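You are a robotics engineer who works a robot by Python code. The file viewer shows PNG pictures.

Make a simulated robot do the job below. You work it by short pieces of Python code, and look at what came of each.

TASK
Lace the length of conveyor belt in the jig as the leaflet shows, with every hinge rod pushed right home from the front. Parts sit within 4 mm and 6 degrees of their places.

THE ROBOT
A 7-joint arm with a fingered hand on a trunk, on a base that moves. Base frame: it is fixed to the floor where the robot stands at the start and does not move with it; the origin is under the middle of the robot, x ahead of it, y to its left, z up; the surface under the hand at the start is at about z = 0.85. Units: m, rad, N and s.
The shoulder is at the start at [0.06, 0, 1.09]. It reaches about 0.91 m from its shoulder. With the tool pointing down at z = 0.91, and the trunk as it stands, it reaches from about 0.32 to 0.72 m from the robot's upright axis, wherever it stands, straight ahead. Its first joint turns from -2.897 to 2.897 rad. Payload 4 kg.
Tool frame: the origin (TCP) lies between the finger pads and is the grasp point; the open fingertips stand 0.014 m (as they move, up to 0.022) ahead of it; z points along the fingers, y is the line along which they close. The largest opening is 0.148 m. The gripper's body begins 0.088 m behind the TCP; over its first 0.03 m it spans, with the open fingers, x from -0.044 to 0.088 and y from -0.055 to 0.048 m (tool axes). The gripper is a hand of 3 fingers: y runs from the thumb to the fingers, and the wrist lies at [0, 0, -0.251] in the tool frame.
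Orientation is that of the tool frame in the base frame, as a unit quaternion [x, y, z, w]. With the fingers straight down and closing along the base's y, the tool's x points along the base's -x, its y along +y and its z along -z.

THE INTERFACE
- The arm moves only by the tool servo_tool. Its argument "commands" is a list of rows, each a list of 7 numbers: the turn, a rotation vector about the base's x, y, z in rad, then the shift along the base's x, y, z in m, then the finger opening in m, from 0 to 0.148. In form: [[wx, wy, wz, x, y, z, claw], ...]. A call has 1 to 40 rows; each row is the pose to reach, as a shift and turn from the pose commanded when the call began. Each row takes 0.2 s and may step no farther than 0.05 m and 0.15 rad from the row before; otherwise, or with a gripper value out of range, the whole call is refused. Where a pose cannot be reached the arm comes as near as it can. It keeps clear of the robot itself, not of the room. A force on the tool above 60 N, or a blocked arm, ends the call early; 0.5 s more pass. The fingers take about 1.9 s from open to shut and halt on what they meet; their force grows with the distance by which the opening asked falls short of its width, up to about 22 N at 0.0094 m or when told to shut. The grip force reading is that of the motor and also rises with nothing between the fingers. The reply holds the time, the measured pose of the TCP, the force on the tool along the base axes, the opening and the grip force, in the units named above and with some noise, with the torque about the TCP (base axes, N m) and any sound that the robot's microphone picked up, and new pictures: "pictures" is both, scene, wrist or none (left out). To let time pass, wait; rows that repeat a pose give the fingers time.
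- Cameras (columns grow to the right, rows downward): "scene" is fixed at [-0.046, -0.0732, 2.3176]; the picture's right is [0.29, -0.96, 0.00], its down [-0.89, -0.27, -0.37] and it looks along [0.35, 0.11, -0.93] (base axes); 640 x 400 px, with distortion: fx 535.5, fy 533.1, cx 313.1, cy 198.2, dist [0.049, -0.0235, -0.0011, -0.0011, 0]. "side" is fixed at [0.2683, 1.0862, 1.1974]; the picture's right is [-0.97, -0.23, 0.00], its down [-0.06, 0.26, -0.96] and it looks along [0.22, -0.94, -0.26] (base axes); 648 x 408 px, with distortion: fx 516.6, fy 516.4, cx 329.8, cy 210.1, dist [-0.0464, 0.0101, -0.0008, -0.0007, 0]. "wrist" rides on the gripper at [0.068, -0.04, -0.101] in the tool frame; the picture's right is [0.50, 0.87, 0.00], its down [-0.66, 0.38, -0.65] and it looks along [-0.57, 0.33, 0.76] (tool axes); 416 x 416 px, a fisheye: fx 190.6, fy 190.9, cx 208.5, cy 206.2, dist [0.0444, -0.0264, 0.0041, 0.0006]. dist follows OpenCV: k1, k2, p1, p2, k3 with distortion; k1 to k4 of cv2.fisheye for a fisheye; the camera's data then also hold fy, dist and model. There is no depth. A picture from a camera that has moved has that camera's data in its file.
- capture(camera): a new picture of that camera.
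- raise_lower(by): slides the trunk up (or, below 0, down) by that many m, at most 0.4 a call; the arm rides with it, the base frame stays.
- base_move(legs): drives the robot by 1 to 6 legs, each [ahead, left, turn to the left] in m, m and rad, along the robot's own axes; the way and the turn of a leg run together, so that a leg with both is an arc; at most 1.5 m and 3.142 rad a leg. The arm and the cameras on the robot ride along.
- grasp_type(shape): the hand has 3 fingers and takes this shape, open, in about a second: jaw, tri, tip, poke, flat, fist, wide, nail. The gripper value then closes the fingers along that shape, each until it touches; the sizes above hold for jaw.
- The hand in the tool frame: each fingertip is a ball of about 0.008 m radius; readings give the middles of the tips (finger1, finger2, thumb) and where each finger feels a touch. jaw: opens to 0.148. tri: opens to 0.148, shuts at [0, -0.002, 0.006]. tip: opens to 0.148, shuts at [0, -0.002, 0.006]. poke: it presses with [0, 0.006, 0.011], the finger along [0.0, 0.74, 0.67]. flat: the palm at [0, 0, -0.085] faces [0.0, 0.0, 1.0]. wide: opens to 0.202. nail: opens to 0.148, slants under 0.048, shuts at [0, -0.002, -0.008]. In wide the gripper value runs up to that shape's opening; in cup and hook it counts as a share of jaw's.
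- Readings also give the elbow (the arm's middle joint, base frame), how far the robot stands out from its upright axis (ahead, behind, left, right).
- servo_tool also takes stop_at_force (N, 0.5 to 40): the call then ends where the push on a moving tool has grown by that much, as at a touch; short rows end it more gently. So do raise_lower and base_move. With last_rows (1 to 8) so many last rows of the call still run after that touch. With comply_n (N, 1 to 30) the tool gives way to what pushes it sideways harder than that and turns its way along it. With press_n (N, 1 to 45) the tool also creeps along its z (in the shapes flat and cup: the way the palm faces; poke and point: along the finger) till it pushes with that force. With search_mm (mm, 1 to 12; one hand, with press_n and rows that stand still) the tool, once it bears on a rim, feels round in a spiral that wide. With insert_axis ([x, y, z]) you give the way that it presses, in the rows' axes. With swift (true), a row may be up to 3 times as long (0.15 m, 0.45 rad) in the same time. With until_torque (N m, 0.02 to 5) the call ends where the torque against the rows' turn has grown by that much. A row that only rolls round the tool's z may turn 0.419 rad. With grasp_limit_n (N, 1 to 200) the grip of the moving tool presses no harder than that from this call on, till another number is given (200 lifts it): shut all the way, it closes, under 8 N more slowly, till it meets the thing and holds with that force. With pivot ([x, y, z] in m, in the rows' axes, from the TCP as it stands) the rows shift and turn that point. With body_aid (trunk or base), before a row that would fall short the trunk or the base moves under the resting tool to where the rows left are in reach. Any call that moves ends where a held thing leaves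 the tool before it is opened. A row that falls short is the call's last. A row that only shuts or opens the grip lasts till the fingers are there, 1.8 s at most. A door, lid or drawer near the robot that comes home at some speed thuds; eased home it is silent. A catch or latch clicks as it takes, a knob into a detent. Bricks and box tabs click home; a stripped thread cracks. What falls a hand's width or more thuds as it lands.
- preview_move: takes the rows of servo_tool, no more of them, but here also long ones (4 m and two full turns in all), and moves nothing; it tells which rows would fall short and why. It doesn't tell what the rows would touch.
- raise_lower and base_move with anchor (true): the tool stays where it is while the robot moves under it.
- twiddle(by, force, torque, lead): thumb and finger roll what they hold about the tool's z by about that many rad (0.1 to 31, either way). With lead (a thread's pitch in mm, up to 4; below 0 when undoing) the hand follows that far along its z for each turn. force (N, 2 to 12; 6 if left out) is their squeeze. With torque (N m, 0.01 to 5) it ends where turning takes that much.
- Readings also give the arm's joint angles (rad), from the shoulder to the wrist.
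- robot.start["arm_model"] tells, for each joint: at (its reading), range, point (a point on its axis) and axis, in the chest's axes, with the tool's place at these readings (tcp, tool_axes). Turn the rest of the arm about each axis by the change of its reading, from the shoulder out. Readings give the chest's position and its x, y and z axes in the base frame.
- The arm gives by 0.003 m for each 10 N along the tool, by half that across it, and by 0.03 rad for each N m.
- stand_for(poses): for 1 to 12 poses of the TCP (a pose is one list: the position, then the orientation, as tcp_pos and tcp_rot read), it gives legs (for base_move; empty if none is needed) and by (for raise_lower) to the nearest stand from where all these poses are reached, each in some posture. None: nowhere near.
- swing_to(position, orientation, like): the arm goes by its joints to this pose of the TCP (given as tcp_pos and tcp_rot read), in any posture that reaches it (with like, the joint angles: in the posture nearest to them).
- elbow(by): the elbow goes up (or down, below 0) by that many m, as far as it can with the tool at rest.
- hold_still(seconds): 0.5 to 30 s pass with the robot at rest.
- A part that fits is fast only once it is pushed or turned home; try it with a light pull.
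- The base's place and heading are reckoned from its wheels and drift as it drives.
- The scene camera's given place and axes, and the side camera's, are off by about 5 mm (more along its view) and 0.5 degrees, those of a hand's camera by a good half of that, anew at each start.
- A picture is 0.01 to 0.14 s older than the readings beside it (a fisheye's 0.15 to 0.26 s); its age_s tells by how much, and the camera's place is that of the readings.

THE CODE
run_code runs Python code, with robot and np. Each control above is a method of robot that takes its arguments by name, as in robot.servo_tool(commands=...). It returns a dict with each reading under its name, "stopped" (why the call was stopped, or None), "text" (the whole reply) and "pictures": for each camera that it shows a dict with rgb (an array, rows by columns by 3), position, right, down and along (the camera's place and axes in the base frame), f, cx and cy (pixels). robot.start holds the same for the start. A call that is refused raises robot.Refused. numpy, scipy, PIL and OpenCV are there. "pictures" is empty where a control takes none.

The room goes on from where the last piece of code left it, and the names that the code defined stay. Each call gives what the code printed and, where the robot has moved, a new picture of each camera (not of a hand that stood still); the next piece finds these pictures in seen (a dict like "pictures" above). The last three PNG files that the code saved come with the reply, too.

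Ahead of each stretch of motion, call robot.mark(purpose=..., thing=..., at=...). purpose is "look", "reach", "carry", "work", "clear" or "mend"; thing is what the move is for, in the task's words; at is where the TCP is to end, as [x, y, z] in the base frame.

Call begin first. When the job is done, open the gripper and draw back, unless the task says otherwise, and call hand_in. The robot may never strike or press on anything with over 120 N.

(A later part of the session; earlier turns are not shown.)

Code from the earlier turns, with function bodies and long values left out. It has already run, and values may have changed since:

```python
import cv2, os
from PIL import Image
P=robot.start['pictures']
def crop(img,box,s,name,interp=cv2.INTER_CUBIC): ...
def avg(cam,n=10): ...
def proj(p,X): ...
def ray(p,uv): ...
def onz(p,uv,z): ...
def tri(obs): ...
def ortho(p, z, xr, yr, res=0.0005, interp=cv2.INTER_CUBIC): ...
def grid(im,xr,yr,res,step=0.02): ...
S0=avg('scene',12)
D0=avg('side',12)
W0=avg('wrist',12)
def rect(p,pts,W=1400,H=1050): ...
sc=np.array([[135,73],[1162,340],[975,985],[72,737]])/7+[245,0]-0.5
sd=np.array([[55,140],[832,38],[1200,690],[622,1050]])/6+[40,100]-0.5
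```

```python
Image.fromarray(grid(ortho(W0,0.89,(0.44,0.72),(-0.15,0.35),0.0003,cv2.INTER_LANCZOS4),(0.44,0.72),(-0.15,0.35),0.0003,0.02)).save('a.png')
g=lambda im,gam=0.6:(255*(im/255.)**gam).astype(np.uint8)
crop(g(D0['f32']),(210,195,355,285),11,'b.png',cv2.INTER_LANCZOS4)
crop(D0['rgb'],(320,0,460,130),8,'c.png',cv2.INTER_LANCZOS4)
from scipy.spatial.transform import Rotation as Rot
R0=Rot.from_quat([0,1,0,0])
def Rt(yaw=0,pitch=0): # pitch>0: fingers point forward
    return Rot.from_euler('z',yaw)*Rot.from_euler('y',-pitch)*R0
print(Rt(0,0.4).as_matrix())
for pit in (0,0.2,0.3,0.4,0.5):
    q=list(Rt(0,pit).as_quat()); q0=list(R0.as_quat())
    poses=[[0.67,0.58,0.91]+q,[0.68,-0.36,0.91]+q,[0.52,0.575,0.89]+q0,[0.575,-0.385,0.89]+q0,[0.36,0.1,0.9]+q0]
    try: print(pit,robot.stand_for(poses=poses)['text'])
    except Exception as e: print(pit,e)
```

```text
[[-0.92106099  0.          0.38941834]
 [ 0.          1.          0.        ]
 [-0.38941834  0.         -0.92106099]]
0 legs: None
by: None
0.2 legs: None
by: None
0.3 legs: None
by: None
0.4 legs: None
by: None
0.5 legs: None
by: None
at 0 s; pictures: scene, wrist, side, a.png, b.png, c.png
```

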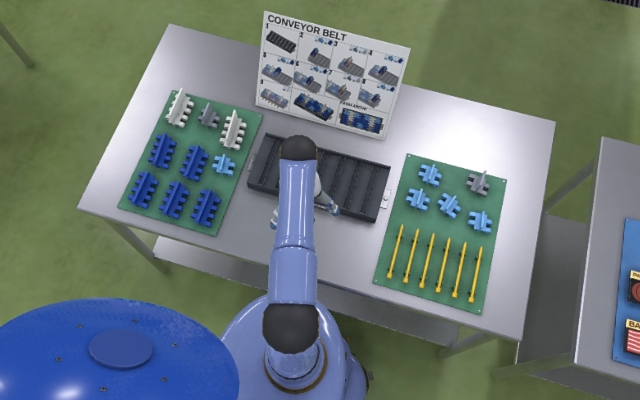

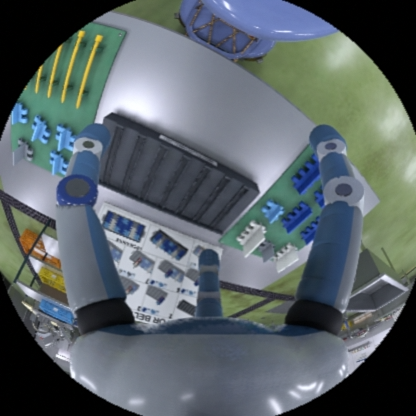

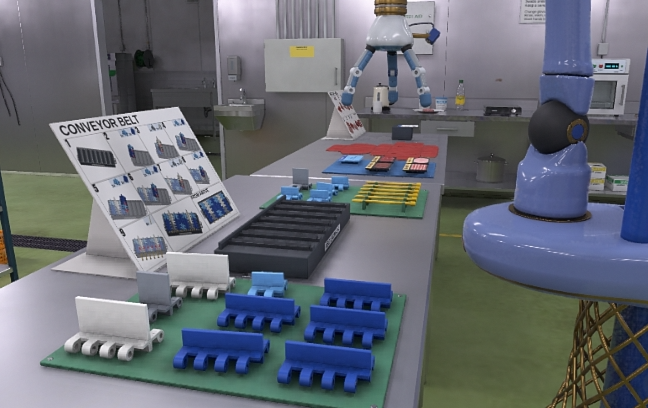

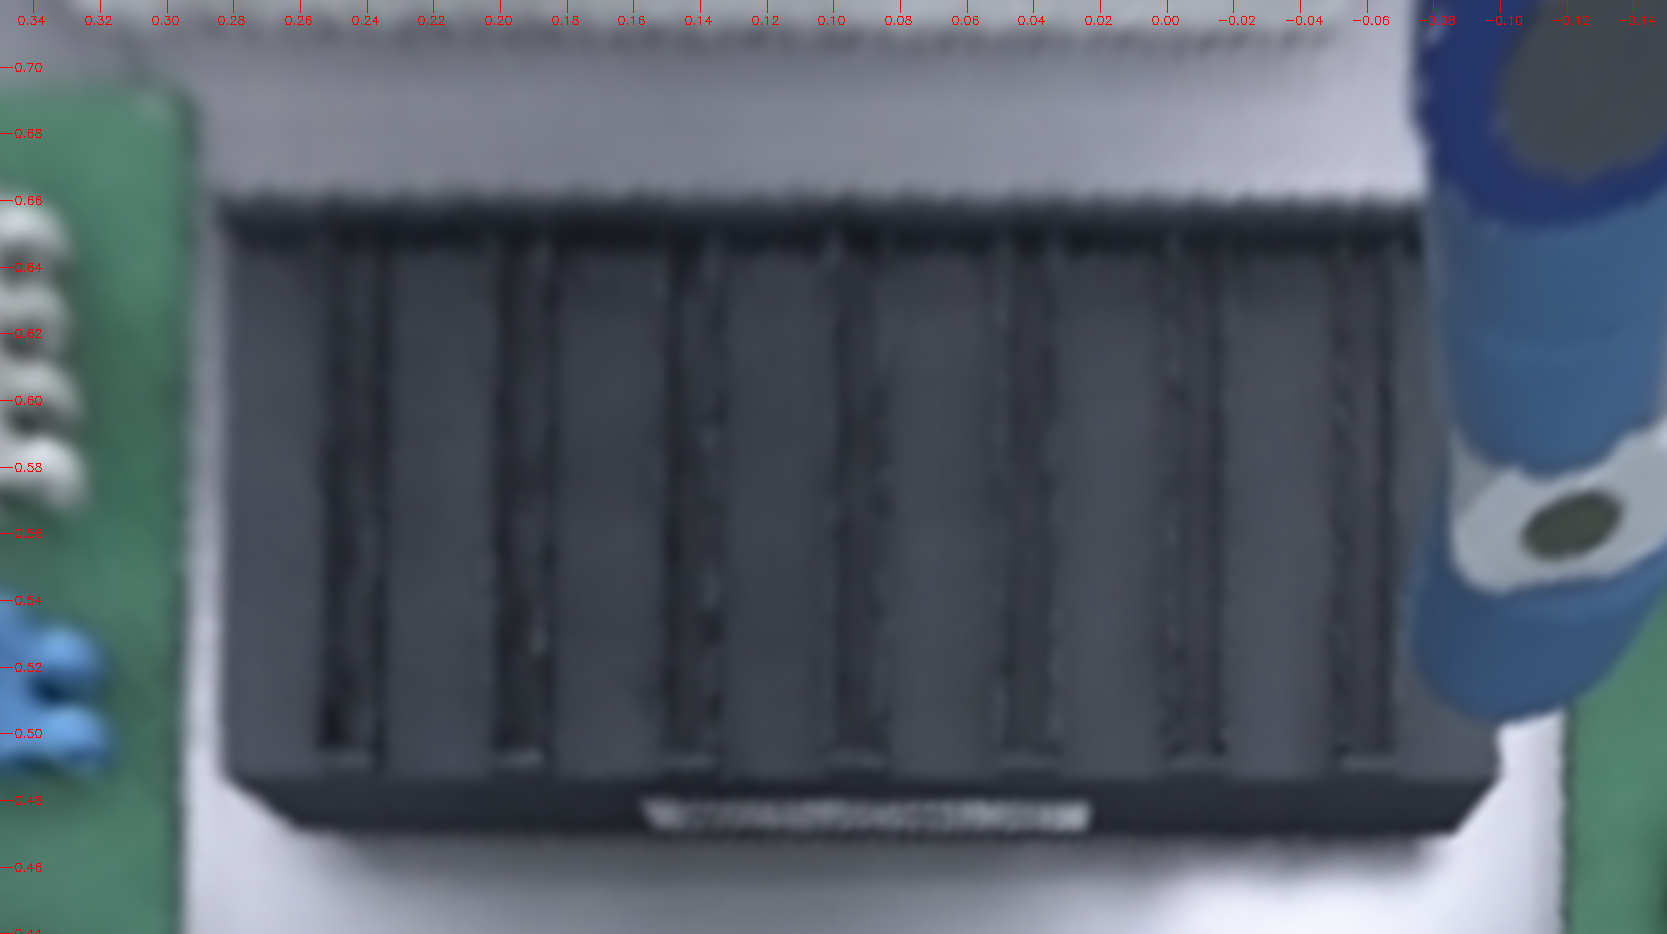

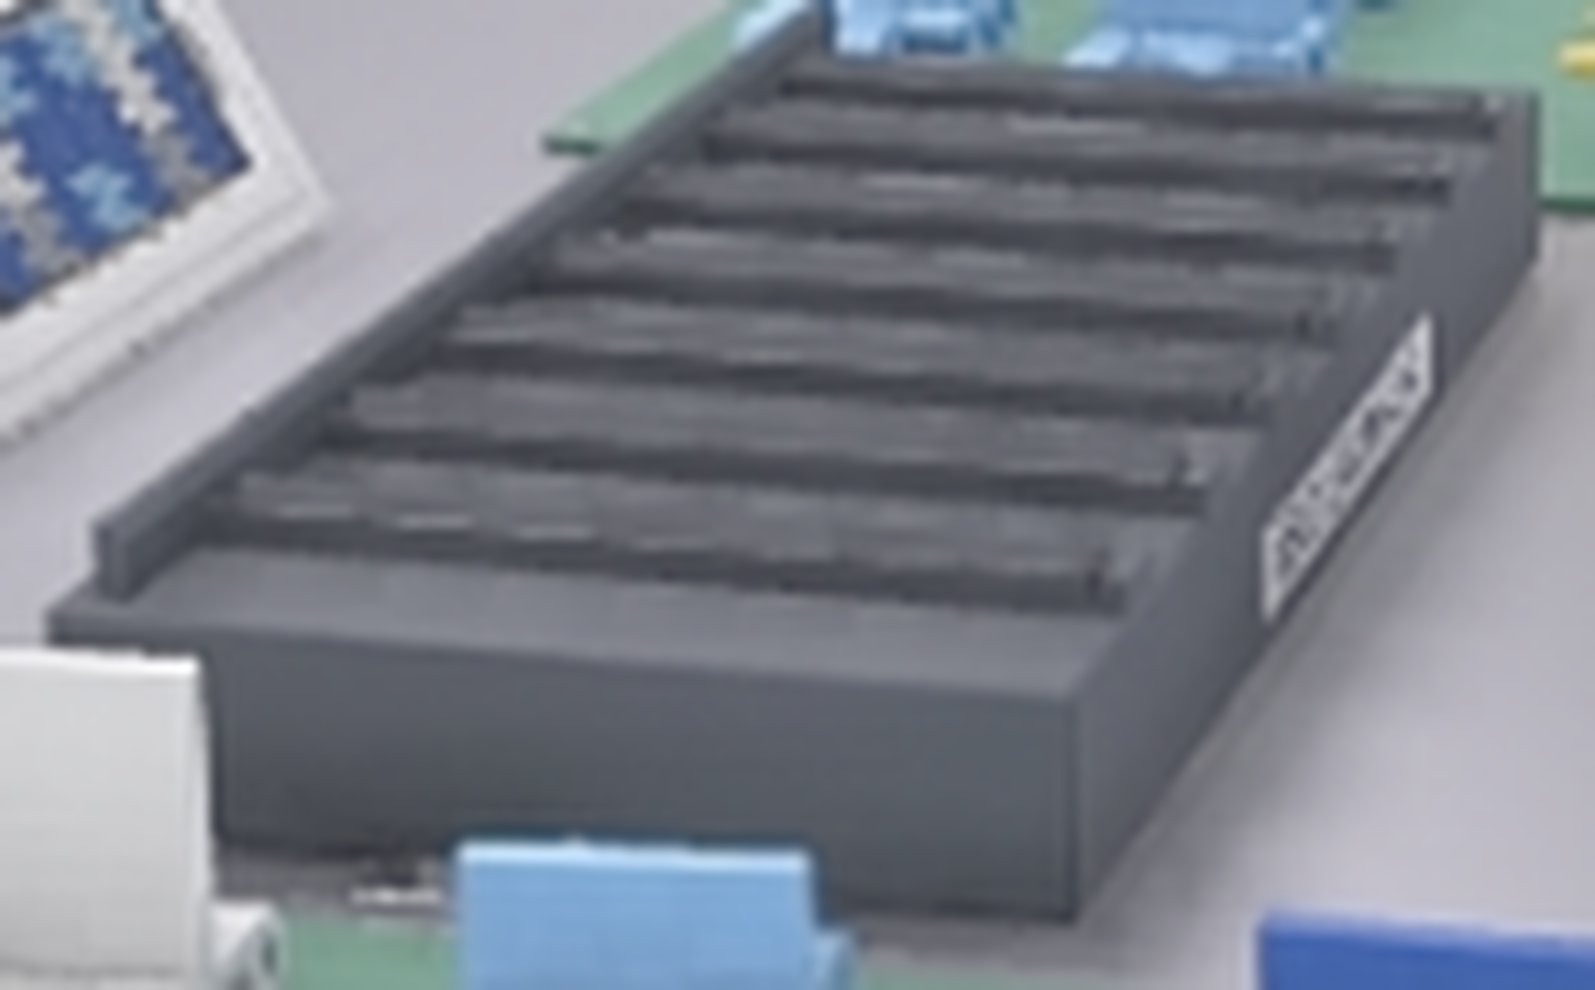

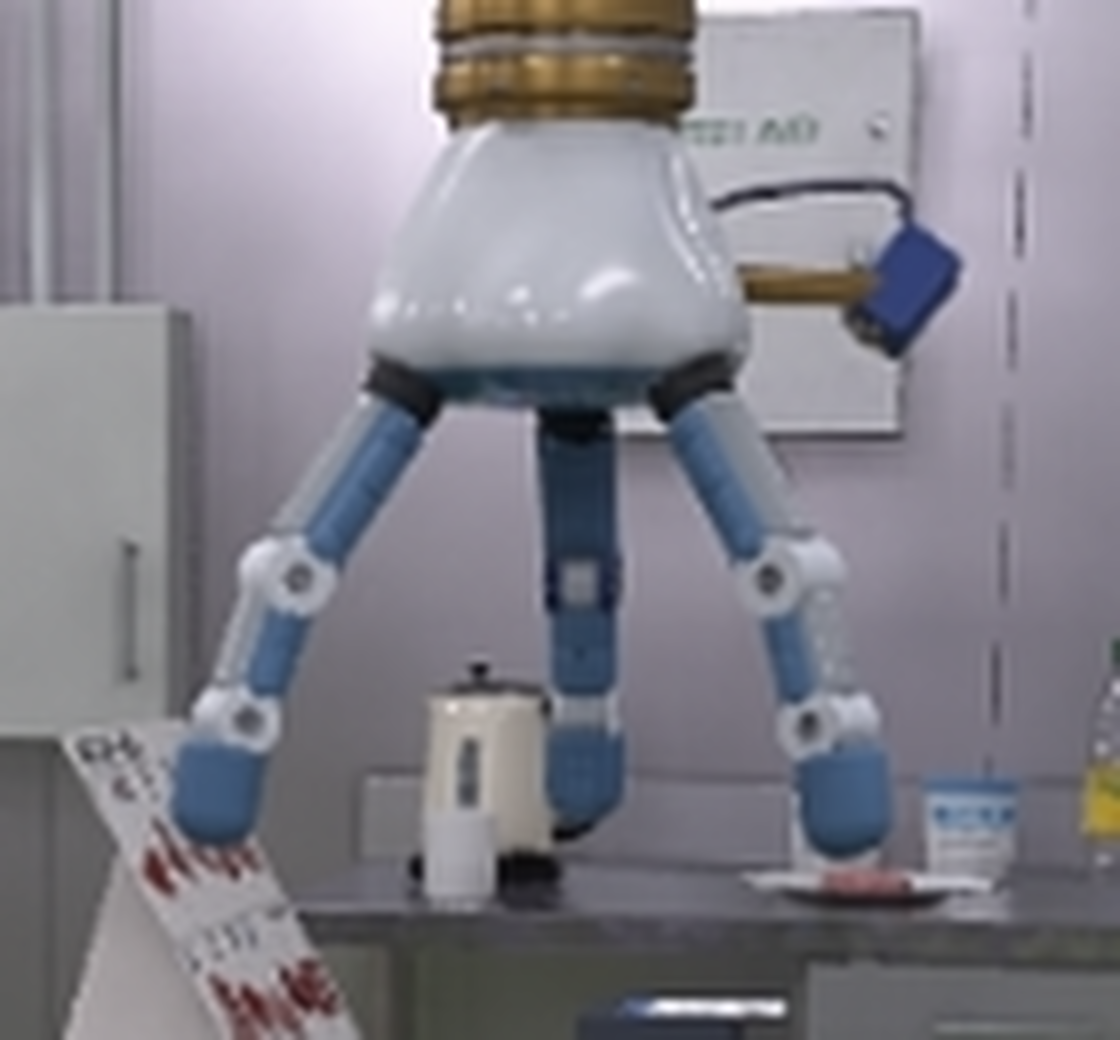

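```python
import time, shutil
print(os.cpu_count())
def c2p(pt,box,s): return np.array(pt)/s+np.array(box[:2])-0.5
# side-picture points
bj=(210,195); 
sj={'FLtop':c2p((1075,697),bj,11),'FLbot':c2p((1075,922),bj,11),'BLtop':c2p((48,612),bj,11),'FRtop':c2p((1538,93),bj,11),'FRbot':c2p((1538,262),bj,11),
'fenceLtopB':c2p((93,528),bj,11),'fenceLtopF':c2p((128,530),bj,11),'fenceLbotF':c2p((130,597),bj,11),'ribF':c2p((1122,612),bj,11),'ribFtop':c2p((1095,565),bj,11)}
for k in ('FLbot','FRbot'): print(k,onz(D0,sj[k],0.85))
def ony(p,uv,y):
    d=ray(p,uv); t=(y-p['position'][1])/d[:,1]; return p['position']+d*t[:,None]
def onx(p,uv,x):
    d=ray(p,uv); t=(x-p['position'][0])/d[:,0]; return p['position']+d*t[:,None]
yl=onz(D0,sj['FLbot'],0.85)[0,1]
for k in ('FLtop','BLtop','fenceLtopB','fenceLtopF','fenceLbotF'): print(k,ony(D0,sj[k],yl))
for k in ('ribF','ribFtop'): print(k,ony(D0,sj[k],yl-0.031))
ba=(30,240)
w={'finTL':(362,462),'finTR':(932,525),'finTR2':(940,512),'finBR':(945,800),'barBR':(952,897),'barBR2':(975,880),'plateR':(915,850),'plateRb':(915,872),'holeN':(802,912),'holeF':(1047,767),'matcorner':(80,980),'matcornerb':(82,997)}
w={k:c2p(v,ba,8) for k,v in w.items()}
print('mat',onz(D0,w['matcornerb'],0.85))
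X=onz(D0,w['barBR'],0.854)[0]; print(X)
for k in w: print(k,np.round(ony(D0,w[k],X[1])[0]-X,4),np.round(onx(D0,w[k],X[0])[0]-X,4))
crop(S0['rgb'],(110,80,270,240),8,'a.png',cv2.INTER_LANCZOS4)
crop(S0['rgb'],(365,145,520,320),7,'b.png',cv2.INTER_LANCZOS4)
crop(W0['rgb'],(0,10,140,190),7,'c.png',cv2.INTER_LANCZOS4)
```

```text
2
FLbot [[0.49329174 0.28804749 0.85      ]]
FRbot [[ 0.49352645 -0.094638    0.85      ]]
FLtop [[0.49283072 0.28804749 0.88762561]]
BLtop [[0.66531938 0.28804749 0.88749197]]
fenceLtopB [[0.65647705 0.28804749 0.90254371]]
fenceLtopF [[0.65038138 0.28804749 0.90268272]]
fenceLbotF [[0.65073232 0.28804749 0.89125724]]
ribF [[0.49356918 0.25704749 0.89075179]]
ribFtop [[0.49796017 0.25704749 0.89835885]]
mat [[0.74104934 0.62779555 0.85      ]]
[0.62262505 0.57430735 0.854     ]
finTL [0.0993 0.     0.0641] [0.     0.112  0.1252]
finTR [-0.0037  0.      0.065 ] [ 0.     -0.0055  0.062 ]
finTR2 [-0.0054  0.      0.0674] [ 0.     -0.0079  0.0631]
finBR [-0.0007  0.      0.0173] [ 0.     -0.001   0.0167]
barBR [0. 0. 0.] [ 0. -0. -0.]
barBR2 [-0.0045  0.      0.0037] [ 0.     -0.0066 -0.0007]
plateR [0.0057 0.     0.0076] [0.     0.0082 0.0129]
plateRb [0.0062 0.     0.0036] [0.     0.0088 0.0094]
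holeN [ 0.0278  0.     -0.0067] [0.     0.0373 0.0188]
holeF [-0.0195  0.      0.0256] [ 0.     -0.0297  0.0071]
matcorner [ 0.1734  0.     -0.0412] [0.     0.1682 0.0852]
matcornerb [ 0.1736  0.     -0.0445] [0.     0.1683 0.083 ]
at 0 s; pictures: a.png, b.png, c.png
```

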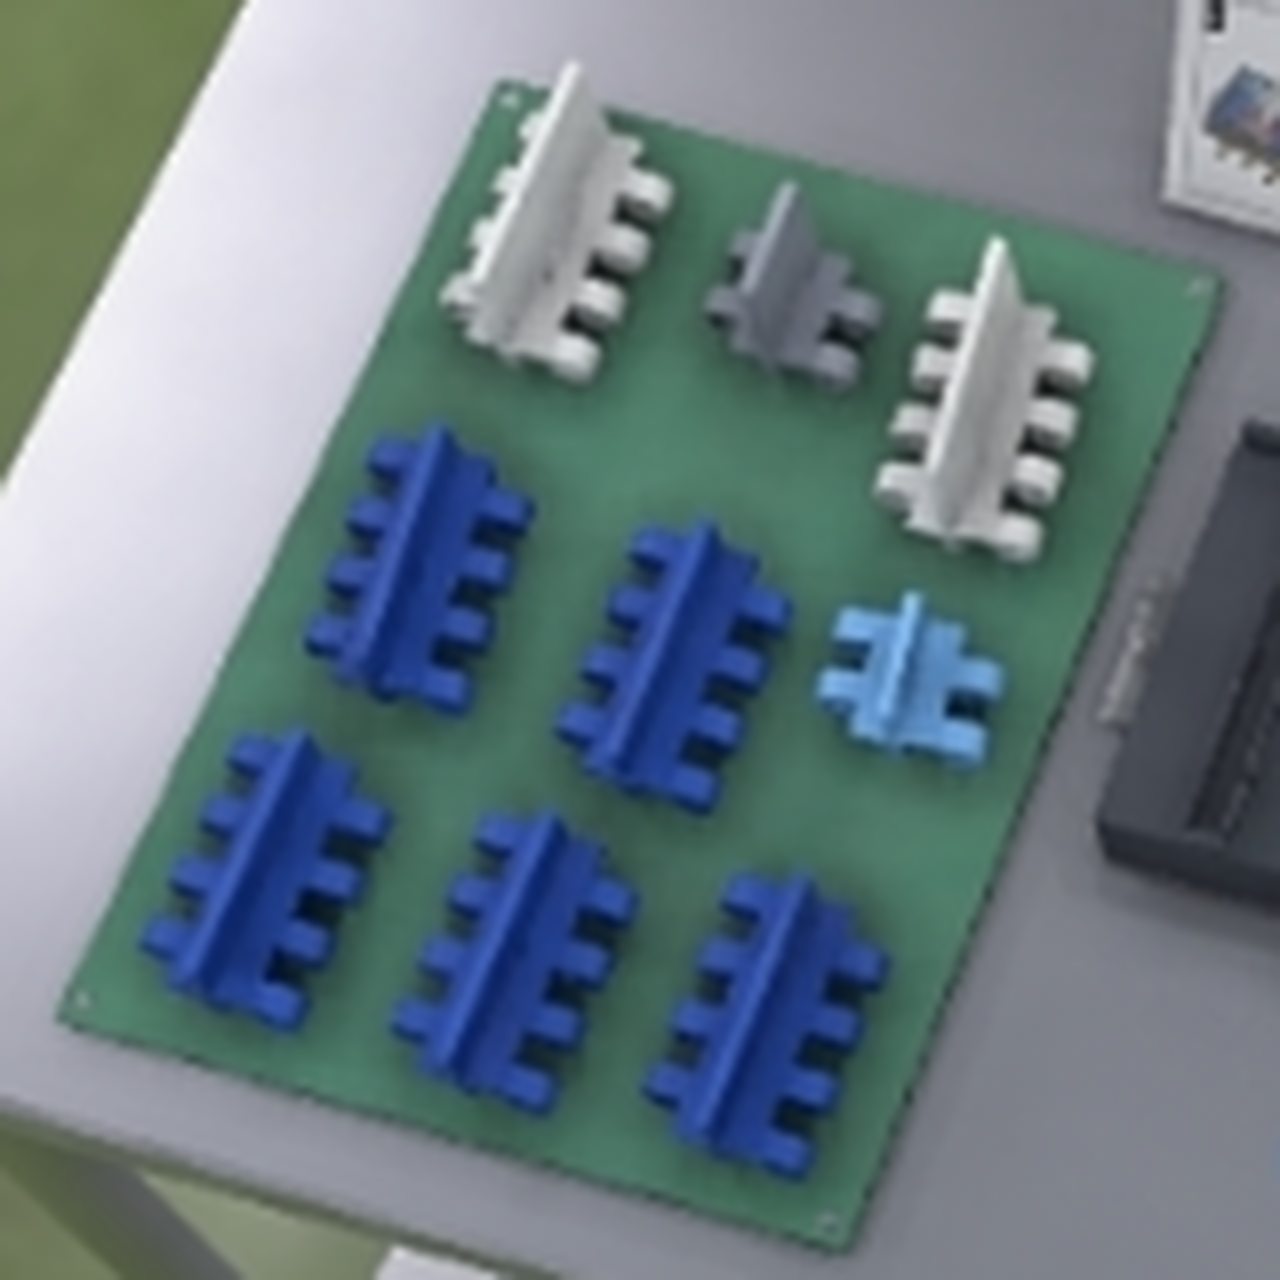

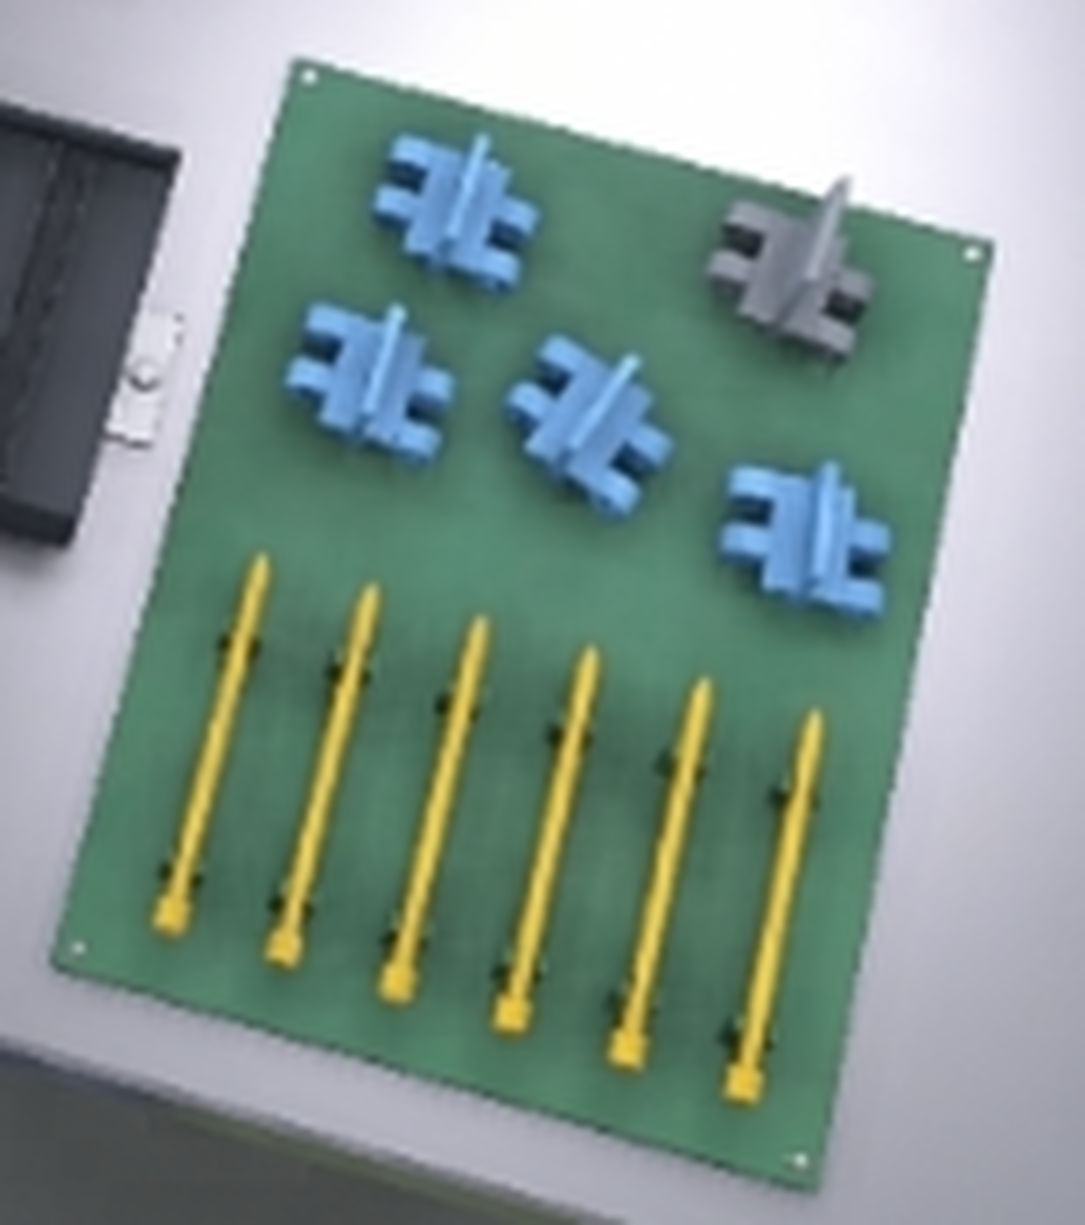

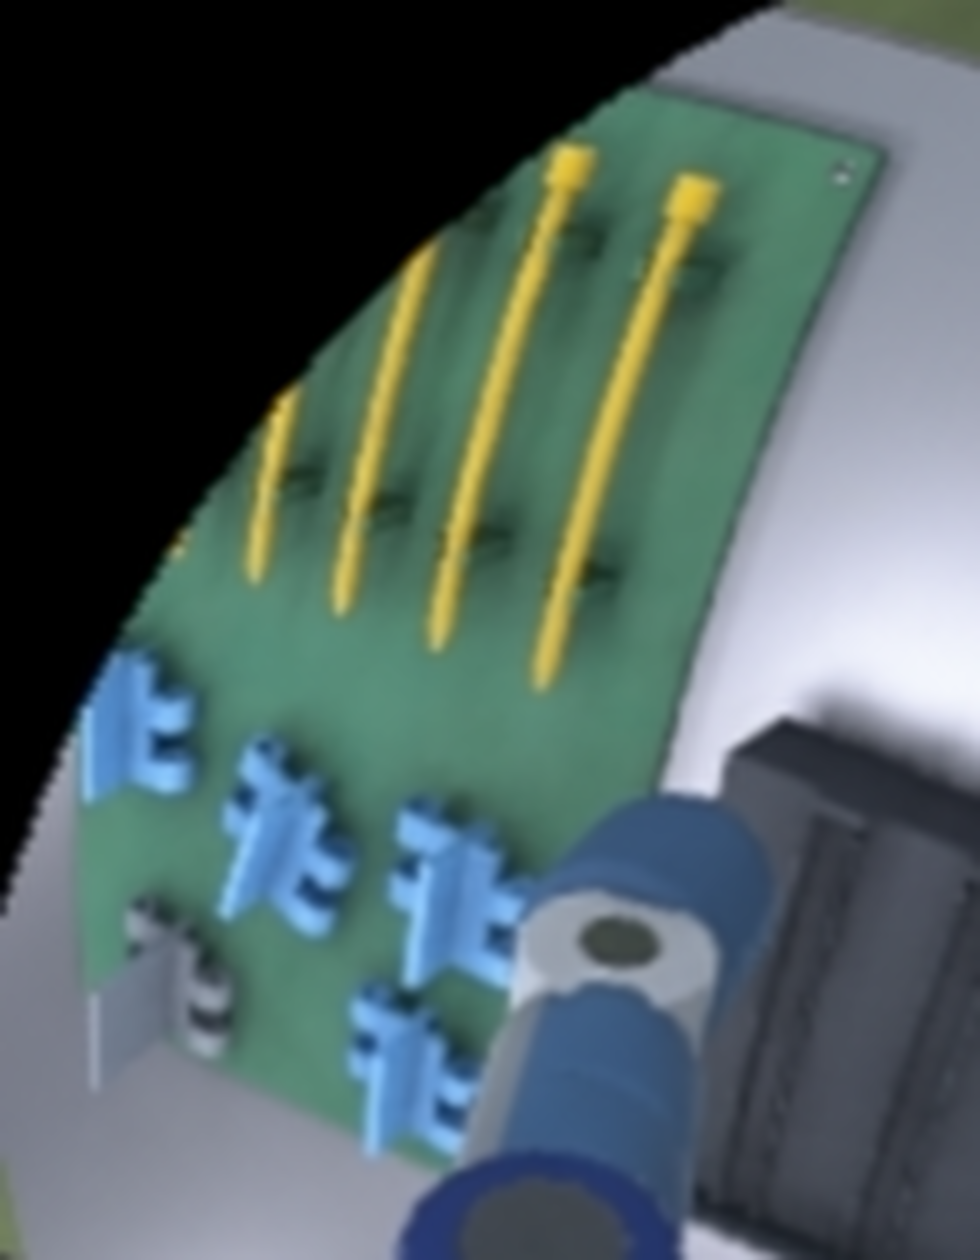

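```python
src=r'''
import numpy as np, cv2
from scipy.spatial.transform import Rotation as Rot
from scipy.ndimage import map_coordinates, gaussian_filter
# ---- prisms: polygon (u,v) extruded along x; generic convex solids with fixed topology
_topo={}
def topo(n):
    if n not in _topo:
        F=[(i,(i+1)%n,n+(i+1)%n) for i in range(n)]+[(2*n//3,n//3,0),(n,n+n//3,n+2*n//3)]
        E=[(i,n+i,(i-1)%n,i) for i in range(n)]+[(i,(i+1)%n,i,n) for i in range(n)]+[(n+i,n+(i+1)%n,i,n+1) for i in range(n)]
        _topo[n]=(np.array(F),np.array(E))
    return _topo[n]
def prism(poly,x0,x1,poly1=None):
    poly=np.asarray(poly,float); n=len(poly); p1=poly if poly1 is None else np.asarray(poly1,float)
    V=np.empty((2*n,3)); V[:n,0]=x0; V[n:,0]=x1; V[:n,1:]=poly; V[n:,1:]=p1
    return V
def box(x0,x1,y0,y1,z0,z1): return prism([(y0,z0),(y1,z0),(y1,z1),(y0,z1)],x0,x1)
_a=np.arange(16)*2*np.pi/16; _c=np.stack([np.cos(_a),np.sin(_a)],1)*1.01
def cyl(x0,x1,y,z,r,r1=None): return prism(_c*r+(y,z),x0,x1,None if r1 is None else _c*r1+(y,z))
def planes(V):
    F,E=topo(len(V)//2); N=np.cross(V[F[:,1]]-V[F[:,0]],V[F[:,2]]-V[F[:,0]]); N/=np.linalg.norm(N,axis=1,keepdims=True)+1e-18
    d=(N*V[F[:,0]]).sum(1); s=np.sign(d-N@V.mean(0)); return N*s[:,None],d*s
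def capsule(a,b,r,r1=None):
    a=np.asarray(a,float);b=np.asarray(b,float); L=np.linalg.norm(b-a); e=(b-a)/L; u=np.cross(e,[0.3,0.5,0.81]);u/=np.linalg.norm(u); v=np.cross(e,u)
    return cyl(-0.6*r,L+0.9*r,0,0,r,r1)@np.array([e,u,v])+a
def cast(o,D,solids):
    n=len(D); T=np.full(n,np.inf); I=np.full(n,-1); NN=np.zeros((n,3))
    for k,V,N,d,c,r in solids:
        w=c-o; t=D@w; m=np.nonzero((w@w-t*t<r*r)&(t>-r)&(t-r<T))[0]
        if not len(m): continue
        den=D[m]@N.T; num=d-N@o
        with np.errstate(all='ignore'): tt=num/den
        ti=np.where(den<0,tt,-np.inf); to=np.where(den>=0,np.where(den==0,np.where(num>=0,np.inf,-np.inf),tt),np.inf)
        j=ti.argmax(1); t0=ti.max(1); ok=(t0<to.min(1))&(t0>0)&(t0<T[m])
        T[m[ok]]=t0[ok]; I[m[ok]]=k; NN[m[ok]]=N[j[ok]]
    return T,I,NN
def mksolids(objs):
    out=[]
    for k,Vs in enumerate(objs):
        for V in Vs:
            N,d=planes(V); c=V.mean(0); out.append((k,V,N,d,c,np.linalg.norm(V-c,axis=1).max()))
    return out
'''
open('geo.py','w').write(src); exec(src)
for i in range(4):
    r=robot.capture(camera='wrist'); p=r['pictures']['wrist']; print(list(r.keys()),p['position'],p['along'],p['right'])
print(robot.start['text'])
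```

```text
['stopped', 'text', 'taken', 'pictures'] [0.3174 0.0447 1.2487] [ 0.5667  0.3269 -0.7563] [-4.993e-01  8.664e-01  3.000e-04]
['stopped', 'text', 'taken', 'pictures'] [0.3174 0.0447 1.2487] [ 0.5667  0.3269 -0.7563] [-4.993e-01  8.664e-01  3.000e-04]
['stopped', 'text', 'taken', 'pictures'] [0.3174 0.0447 1.2487] [ 0.5667  0.3269 -0.7563] [-4.993e-01  8.664e-01  3.000e-04]
['stopped', 'text', 'taken', 'pictures'] [0.3174 0.0447 1.2487] [ 0.5667  0.3269 -0.7563] [-4.993e-01  8.664e-01  3.000e-04]
time_s: 0.0
tcp_pos: [0.3871, 0.0839, 1.146]
tcp_rot: [0.001, 1.0, 0.0, 0.0]
contact_force: [0.4, 0.4, 0.1]
ft_torque: [-0.01, -0.03, 0.05]
gripper_width: 0.1481
grasp_force: 0.0
shape: jaw
fingertips: [[0.071, 0.0406, 0.0068], [-0.0713, 0.0417, 0.0057], [0.0004, -0.0823, 0.0058]]
joint angles: [-0.529, -0.072, -0.262, 1.841, -0.019, 1.368, -1.299]
elbow: [0.0721, 0.0011, 1.4284]
trunk travel left (down, up): [-0.525, 0.065]
robot x, y, heading: [0.0023, -0.0033, 0.001]
stands out: [0.47, 0.285, 0.328, 0.261]
chest position: [-0.0013, -0.0002, 1.0893]
chest axes: [[1.0, 0.0, 0.0], [0.0, 1.0, -0.0001], [0.0, 0.0001, 1.0]]
at 0 s; pictures: none, as the robot has not moved
```

```python
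src2=r'''
from scipy.optimize import least_squares
KIND={'W':(4,'hf'),'G':(2,'hf'),'B':(4,'hb'),'L':(2,'hb')}
def pose(Q,n): 
    return Rot.from_euler('xyz',[Q[n+'.rx'],Q[n+'.ry'],Q[n+'.rz']]).as_matrix(),np.array([Q[n+'.x'],Q[n+'.y'],Q[n+'.z']])
def local(Q,n):
    k=n[0]
    if k in KIND:
        m,h=KIND[k]; kp=Q['kp']; L=m*kp/2-Q['ec']; rk=Q['rk']; zk=Q['zk']; top=Q['top']; P=Q['pitch']/2; pw=Q['pw']; kw=Q['kw']/2; ft=Q['ft']/2
        S=[box(-L,L,-pw,pw,top-Q['pt'],top),box(-L,L,-Q['bw']/2,Q['bw']/2,0,top-0.001),box(-L+Q['fe'],L-Q['fe'],-ft,ft,top-0.001,Q[h])]
        for i in range(m):
            for s in (1,-1):
                x=s*(m*kp/2-kp/4-i*kp)
                S.append(cyl(x-kw,x+kw,s*P,zk,rk)); S.append(box(x-kw,x+kw,min(s*(pw-0.001),s*P),max(s*(pw-0.001),s*P),top-Q['pt'],top))
        return S
    if k=='R': # origin: underside of head, x to the tip
        return [cyl(-Q['hl'],0,0,0,Q['hr']),cyl(0,Q['rl']-Q['tl'],0,0,Q['rr']),cyl(Q['rl']-Q['tl'],Q['rl'],0,0,Q['rr'],Q['tr'])]
    if k=='M':
        return [box(-Q[n+'.a'],Q[n+'.a'],-Q[n+'.b'],Q[n+'.b'],0,Q['mt'])]
    if k=='J': # origin: middle of top face
        a=Q['ja'];b=Q['jb'];S=[box(-a,a,-b,b,-Q['jh'],0),box(Q['fx'],Q['fx']+Q['fw'],-Q['fb'],Q['fb'],-0.001,Q['fh'])]
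        for i in range(7):
            y=(3-i)*Q['pitch']
            for s in (1,-1):
                S.append(prism([(y+s*Q['co'],-0.001),(y+s*Q['co'],Q['ch']),(y+s*Q['ci2'],Q['ch']),(y+s*Q['ci'],Q['ch1']),(y+s*Q['ci'],-0.001)],Q['cx0'],Q['fx']))
        return S
def solids_of(Q,n,view=None):
    R,t=pose(Q,n)
    if n[0]=='M' or Q.get(n+'.onmat'): t=t+[0,0,Q['tz']+(Q['mt'] if n[0]!='M' else 0)]
    if n[0]=='J': t=t+[0,0,Q['tz']+Q['jh']]
    return [V@R.T+t for V in local(Q,n)]
def setpose(Q,n,x,y,z=0,rz=0,rx=0,ry=0):
    for k,v in zip(('x','y','z','rx','ry','rz'),(x,y,z,rx,ry,rz)): Q[n+'.'+k]=float(v)
def g6(Q,n): return np.array([Q.get(n+'.'+k,0.) for k in ('x','y','z','rx','ry','rz')])
def standT(Q,s): # reading frame -> world
    v=g6(Q,s); R=Rot.from_rotvec(v[3:]).as_matrix(); c=np.array([0.55,0.1,0.9]); return R,c-R@c+v[:3]
def camof(Q,v):
    p=v['p']; A=np.array([p['right'],p['down'],p['along']]).T; U,_,Wt=np.linalg.svd(A); A=U@Wt; o=np.array(p['position'],float)
    e=g6(Q,v['cam'])+g6(Q,v['name']); o=o+A@e[:3]; A=A@Rot.from_rotvec(e[3:]).as_matrix()
    if v['cam']=='wrist':
        R,t=standT(Q,v['stand']); o=R@o+t; A=R@A
    q=dict(p); q.update(position=o,right=A[:,0],down=A[:,1],along=A[:,2]); s=1+Q.get(v['cam']+'.f',0.); q['f']=p['f']*s; q['fy']=p['fy']*s
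    return q
def samples(Q,v,names,step=2.0):
    c=camof(Q,v); o=c['position']; alln=v['objs']; objs=[solids_of(Q,n) for n in alln]; so=mksolids(objs+[v.get('occ',[])]); out={}
    H,W=c['rgb'].shape[:2]
    for n in names:
        if n not in alln: continue
        k=alln.index(n); ia=[];ib=[];tt=[];off=0
        for V in objs[k]:
            N,d=planes(V); F,E=topo(len(V)//2); fr=(N@o-d)>0
            ok=(fr[E[:,2]]!=fr[E[:,3]])|(fr[E[:,2]]&((N[E[:,2]]*N[E[:,3]]).sum(1)<0.8))
            uv=proj(c,V); Ln=np.linalg.norm(uv[E[:,0]]-uv[E[:,1]],axis=1); ok&=(((V-o)@c['along'])[E[:,:2]].min(1)>0.005)
            for e,l in zip(E[ok],Ln[ok]):
                m=int(min(l,400)/step+np.random.rand())
                if m<1: continue
                ia+=[off+e[0]]*m; ib+=[off+e[1]]*m; tt+=list((np.arange(m)+0.5)/m)
            off+=len(V)
        if not ia: continue
        ia=np.array(ia);ib=np.array(ib);tt=np.array(tt)[:,None]; A=np.concatenate(objs[k]); X=A[ia]*(1-tt)+A[ib]*tt
        uv=proj(c,X); tg=proj(c,X+1e-3*(A[ib]-A[ia]))-uv; tg/=np.linalg.norm(tg,axis=1,keepdims=True)+1e-15; nn=np.stack([-tg[:,1],tg[:,0]],1)
        ok=(uv[:,0]>4)&(uv[:,0]<W-5)&(uv[:,1]>4)&(uv[:,1]<H-5)
        if c['model']=='fisheye': ok&=np.hypot(uv[:,0]-c['cx'],uv[:,1]-c['cy'])<203
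        if 'mask' in v: ok&=~v['mask'][np.clip(uv[:,1].round().astype(int),0,H-1),np.clip(uv[:,0].round().astype(int),0,W-1)]
        ia,ib,tt,X,uv,nn=[a[ok] for a in (ia,ib,tt,X,uv,nn)]
        if not len(X): continue
        dist=np.linalg.norm(X-o,axis=1); T,I,_=cast(o,(X-o)/dist[:,None],so); ok=T>dist-0.0012
        r=[cast(o,ray(c,uv+s*nn),so) for s in (-0.5,0.5,-1.6,1.6)]
        def same(a,b,tol): 
            with np.errstate(all='ignore'): return (a[1]==b[1])&((a[1]<0)|((a[2]*b[2]).sum(1)>tol))
        ok&=~same(r[0],r[1],0.8); nocc=len(alln)
        for a in r: ok&=a[1]!=nocc
        ok&=(r[0][1]==k)|(r[1][1]==k)
        sil=r[0][1]!=r[1][1]; clean=same(r[0],r[2],0.6)&same(r[1],r[3],0.6); cl2=(r[0][1]==r[2][1])&(r[1][1]==r[3][1])
        w=np.where(sil,np.where(clean,1,np.where(cl2,0.7,0.25)),np.where(clean,0.5,0.1))
        out[n]={a:b[ok] for a,b in dict(ia=ia,ib=ib,t=tt,uv=uv,n=nn,w=w,sil=sil).items()}
    return out
def measure(v,s,R):
    if 'feat' not in v:
        im=v['p'].get('f32',v['p']['rgb']).astype(np.float32); Y=im.mean(2,keepdims=True)
        v['feat']=np.concatenate([Y,1.0*(im-Y)],2)
    F=v['feat']; ts=np.arange(-R-0.5,R+0.51,0.125); uv=s['uv'];n=s['n']; tg=np.stack([n[:,1],-n[:,0]],1); pr=0
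    for a in (-0.7,0,0.7):
        q=(uv[:,None]+n[:,None]*ts[None,:,None]+a*tg[:,None]).astype(np.float32)
        pr=pr+cv2.remap(F,q[...,0],q[...,1],cv2.INTER_CUBIC)/3
    g=np.linalg.norm(pr[:,8:]-pr[:,:-8],axis=2); t=ts[4:-4]
    g=gaussian_filter(g,(0,1.5)); pk=np.zeros_like(g,bool); pk[:,1:-1]=(g[:,1:-1]>=g[:,:-2])&(g[:,1:-1]>g[:,2:])
    sc=np.where(pk,g*np.exp(-0.5*(t/(0.6*R))**2),0); j=sc.argmax(1); gm=g[np.arange(len(j)),j]*(sc.max(1)>0)
    s['m']=uv+n*t[j][:,None]; s['ww']=s['w']*np.clip((gm-3)/15,0,1)
def fit(Q,views,names,free,Rs=(3,2,1.5),prior={},verbose=True,step=2.0,sig=0.3):
    free=list(free); Q0=dict(Q); 
    for k in free: Q.setdefault(k,0.); Q0.setdefault(k,0.)
    for R in Rs:
        blocks=[]
        for v in views:
            for n,s in samples(Q,v,names,step).items():
                if len(s['uv']): measure(v,s,R*v.get('rs',1)); blocks.append((v,n,s))
        def res(Q,key=None,base=None):
            A={};C={};o=[]
            for i,(v,n,s) in enumerate(blocks):
                if key and '.' in key and key.split('.')[0] not in (n,v['cam'],v['name'],v.get('stand')): o.append(base[i]); continue
                if n not in A: A[n]=np.concatenate(solids_of(Q,n))
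                if v['name'] not in C: C[v['name']]=camof(Q,v)
                X=A[n][s['ia']]*(1-s['t'])+A[n][s['ib']]*s['t']; o.append(((proj(C[v['name']],X)-s['m'])*s['n']).sum(1))
            return o
        b=res(Q); r=np.concatenate(b); w0=np.concatenate([s['ww']*v.get('w',1) for v,_,s in blocks]); J=np.zeros((len(r),len(free)))
        for j,k in enumerate(free):
            Q[k]+=1e-5; J[:,j]=(np.concatenate(res(Q,k,b))-r)/1e-5; Q[k]-=1e-5
        ps=np.array([prior.get(k,(0,0.02))[1] for k in free]); pr=np.array([Q[k]-prior[k][0] if k in prior else 0 for k in free]); d=np.zeros(len(free))
        for it in range(12):
            e=r+J@d; w=w0/(1+(e/(0.3*R))**2)/sig**2/4; Hs=(J*w[:,None]).T@J+np.diag(1/ps**2)
            d=np.linalg.solve(Hs,-(J.T@(w*r))-pr/ps**2)
        for k,x in zip(free,d): Q[k]+=x
    e=r+J@d; sd=np.sqrt(np.diag(np.linalg.inv(Hs)))
    if verbose: print('n',len(r),'wmed px %.2f'%np.median(np.abs(e[w0>0.3*w0.max()])))
    return dict(zip(free,sd))
def overlay(Q,v,names,bx=None,s=6,gam=1.0,pad=8,maxw=1500):
    S=samples(Q,v,names,0.7); U=np.concatenate([a['uv'] for a in S.values()]); H,W=v['p']['rgb'].shape[:2]
    if bx is None: bx=(max(0,int(U[:,0].min()-pad)),max(0,int(U[:,1].min()-pad)),min(W,int(U[:,0].max()+pad)),min(H,int(U[:,1].max()+pad))); s=max(1,min(12,int(maxw/max(bx[2]-bx[0],bx[3]-bx[1]))))
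    im=v['p'].get('f32',v['p']['rgb'])[bx[1]:bx[3],bx[0]:bx[2]]; im=cv2.resize((255*(im/255.)**gam).astype(np.uint8),None,fx=s,fy=s,interpolation=cv2.INTER_CUBIC)
    for u in (U-bx[:2]+0.5)*s-0.5: cv2.circle(im,(int(round(u[0])),int(round(u[1]))),1,(255,40,0),-1)
    return im
def save(im,n): Image.fromarray(im).save(n)
def keys(n,ks='x y rz'): return [n+'.'+k for k in ks.split()]
ALL6='x y z rx ry rz'
def show(Q,ks,sd=None): print('  '.join('%s=%.2f%s'%(k,Q[k]*1000,'' if not sd or k not in sd else '(%.2f)'%(sd[k]*1000)) for k in ks))
'''
open('geo2.py','w').write(src2); exec(src2)
Q=dict(kp=0.0254,ec=0.0003,rk=0.0078,zk=0.0082,top=0.016,pitch=0.0508,pw=0.015,kw=0.0115,ft=0.006,pt=0.004,bw=0.006,fe=0.0,hf=0.063,hb=0.038,
 hl=0.012,hr=0.0065,rl=0.152,tl=0.012,rr=0.004,tr=0.0015,mt=0.004,tz=0.85,ja=0.086,jb=0.191,jh=0.039,fx=0.0715,fw=0.006,fb=0.191,fh=0.013,co=0.0085,ch=0.007,ci2=0.007,ch1=0.003,ci=0.0035,cx0=-0.081)
setpose(Q,'J',0.577,0.096)
setpose(Q,'ML',0.53,0.474); Q['ML.a']=0.21;Q['ML.b']=0.152
setpose(Q,'MR',0.53,-0.28); Q['MR.a']=0.21;Q['MR.b']=0.152
# fin tops in the scene crops
ft={'W1':((572,65),(470,278)),'G1':((790,185),(745,290)),'W2':((998,240),(930,470)),'B1':((440,428),(360,660)),'B2':((708,525),(605,755)),'L1':((914,595),(885,718)),'B3':((300,732),(183,970)),'B4':((550,815),(445,1062)),'B5':((803,877),(703,1135))}
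ft={k:[c2p(a,(110,80),8) for a in v] for k,v in ft.items()}
f2={'L2':((482,135),(450,245)),'G2':((845,178),(812,285)),'L3':((398,305),(368,415)),'L4':((636,355),(572,445)),'L5':((830,462),(820,578))}
ft.update({k:[c2p(a,(365,145),7) for a in v] for k,v in f2.items()})
MODS=list(ft)
for n,v in ft.items():
    X=onz(S0,v,0.854+Q[KIND[n[0]][1]]); c=X.mean(0); d=X[0]-X[1]; setpose(Q,n,c[0],c[1],0,np.arctan2(d[1],d[0])); Q[n+'.onmat']=1; print(n,c.round(4),np.degrees(Q[n+'.rz']).round(1),np.linalg.norm(d).round(4))
rods=[((263,552),(168,935)),((373,582),(283,966)),((482,615),(396,1002)),((592,645),(511,1033)),((705,677),(626,1068)),((816,708),(742,1102))]
RODS=['R%d'%(i+1) for i in range(6)]
for n,v in zip(RODS,rods):
    X=onz(S0,[c2p(a,(365,145),7) for a in v],0.88); setpose(Q,n,X[1,0]+0.012,X[:,1].mean(),0.88); print(n,X.round(4).tolist())
ALL=['J','ML','MR']+MODS+RODS
def handocc(r,Rw=None):
    R=Rot.from_quat(r['tcp_rot']).as_matrix(); t=np.array(r['tcp_pos']); S=[]
    for tip in r['fingertips']:
        tip=np.array(tip); u=np.r_[tip[:2],0]; a=np.arctan2(u[1],u[0]); a=min((np.pi/6,5*np.pi/6,-np.pi/2),key=lambda b:abs(np.angle(np.exp(1j*(a-b))))); u=np.array([np.cos(a),np.sin(a),0])
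        b=u*0.036+[0,0,-0.09]; m=(b+tip)/2; dd=np.linalg.norm(tip-b); m=m+u*(0.006+np.sqrt(max(0,0.055**2-dd*dd/4))*0.5)
        S+=[capsule(b,m,0.014),capsule(m,tip,0.013)]
    S.append(capsule([0,0,-0.17],[0,0,-0.125],0.048))
    return [V@R.T+t for V in S]
st=robot.start
armocc=[capsule([0.387,0.084,1.28],[0.387,0.084,1.41],0.055),capsule([0.387,0.084,1.40],[0.072,0,1.43],0.055)]
vS0=dict(name='vS0',cam='scene',p=S0,objs=ALL,occ=handocc(st)+armocc)
vD0=dict(name='vD0',cam='side',p=D0,objs=ALL,occ=[])
vW0=dict(name='vW0',cam='wrist',stand='st0',p=W0,objs=ALL,occ=handocc(st))
save(overlay(Q,vS0,ALL),'a.png'); save(overlay(Q,vD0,ALL),'b.png'); save(overlay(Q,vW0,ALL),'c.png')
```

```text
W1 [0.6689 0.5787 0.917 ] -0.9 0.098
G1 [0.6688 0.4801 0.917 ] 0.2 0.0475
W2 [0.6433 0.3928 0.917 ] 5.3 0.0995
B1 [0.5195 0.5725 0.892 ] 5.4 0.0984
B2 [0.5102 0.4677 0.892 ] -0.9 0.0987
L1 [0.5294 0.3804 0.892 ] 8.3 0.0507
B3 [0.3883 0.5784 0.892 ] -1.4 0.0982
B4 [0.3832 0.4781 0.892 ] 0.5 0.0994
B5 [0.3852 0.3819 0.892 ] 1.0 0.1025
L2 [ 0.6751 -0.2147  0.892 ] -2.1 0.0534
G2 [ 0.6864 -0.3567  0.917 ] -4.7 0.0513
L3 [ 0.5902 -0.1986  0.892 ] -1.1 0.0512
L4 [ 0.5988 -0.2883  0.892 ] -20.1 0.0494
L5 [ 0.5732 -0.3831  0.892 ] 5.7 0.0505
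R1 [[0.4991, -0.1717, 0.88], [0.3344, -0.1727, 0.88]]
R2 [[0.4994, -0.217, 0.88], [0.3354, -0.2182, 0.88]]
R3 [[0.4984, -0.2619, 0.88], [0.3343, -0.2631, 0.88]]
R4 [[0.4987, -0.3065, 0.88], [0.3353, -0.3079, 0.88]]
R5 [[0.4985, -0.3521, 0.88], [0.3349, -0.3526, 0.88]]
R6 [[0.4985, -0.3964, 0.88], [0.3349, -0.3972, 0.88]]
at 0 s; pictures: a.png, b.png, c.png
```

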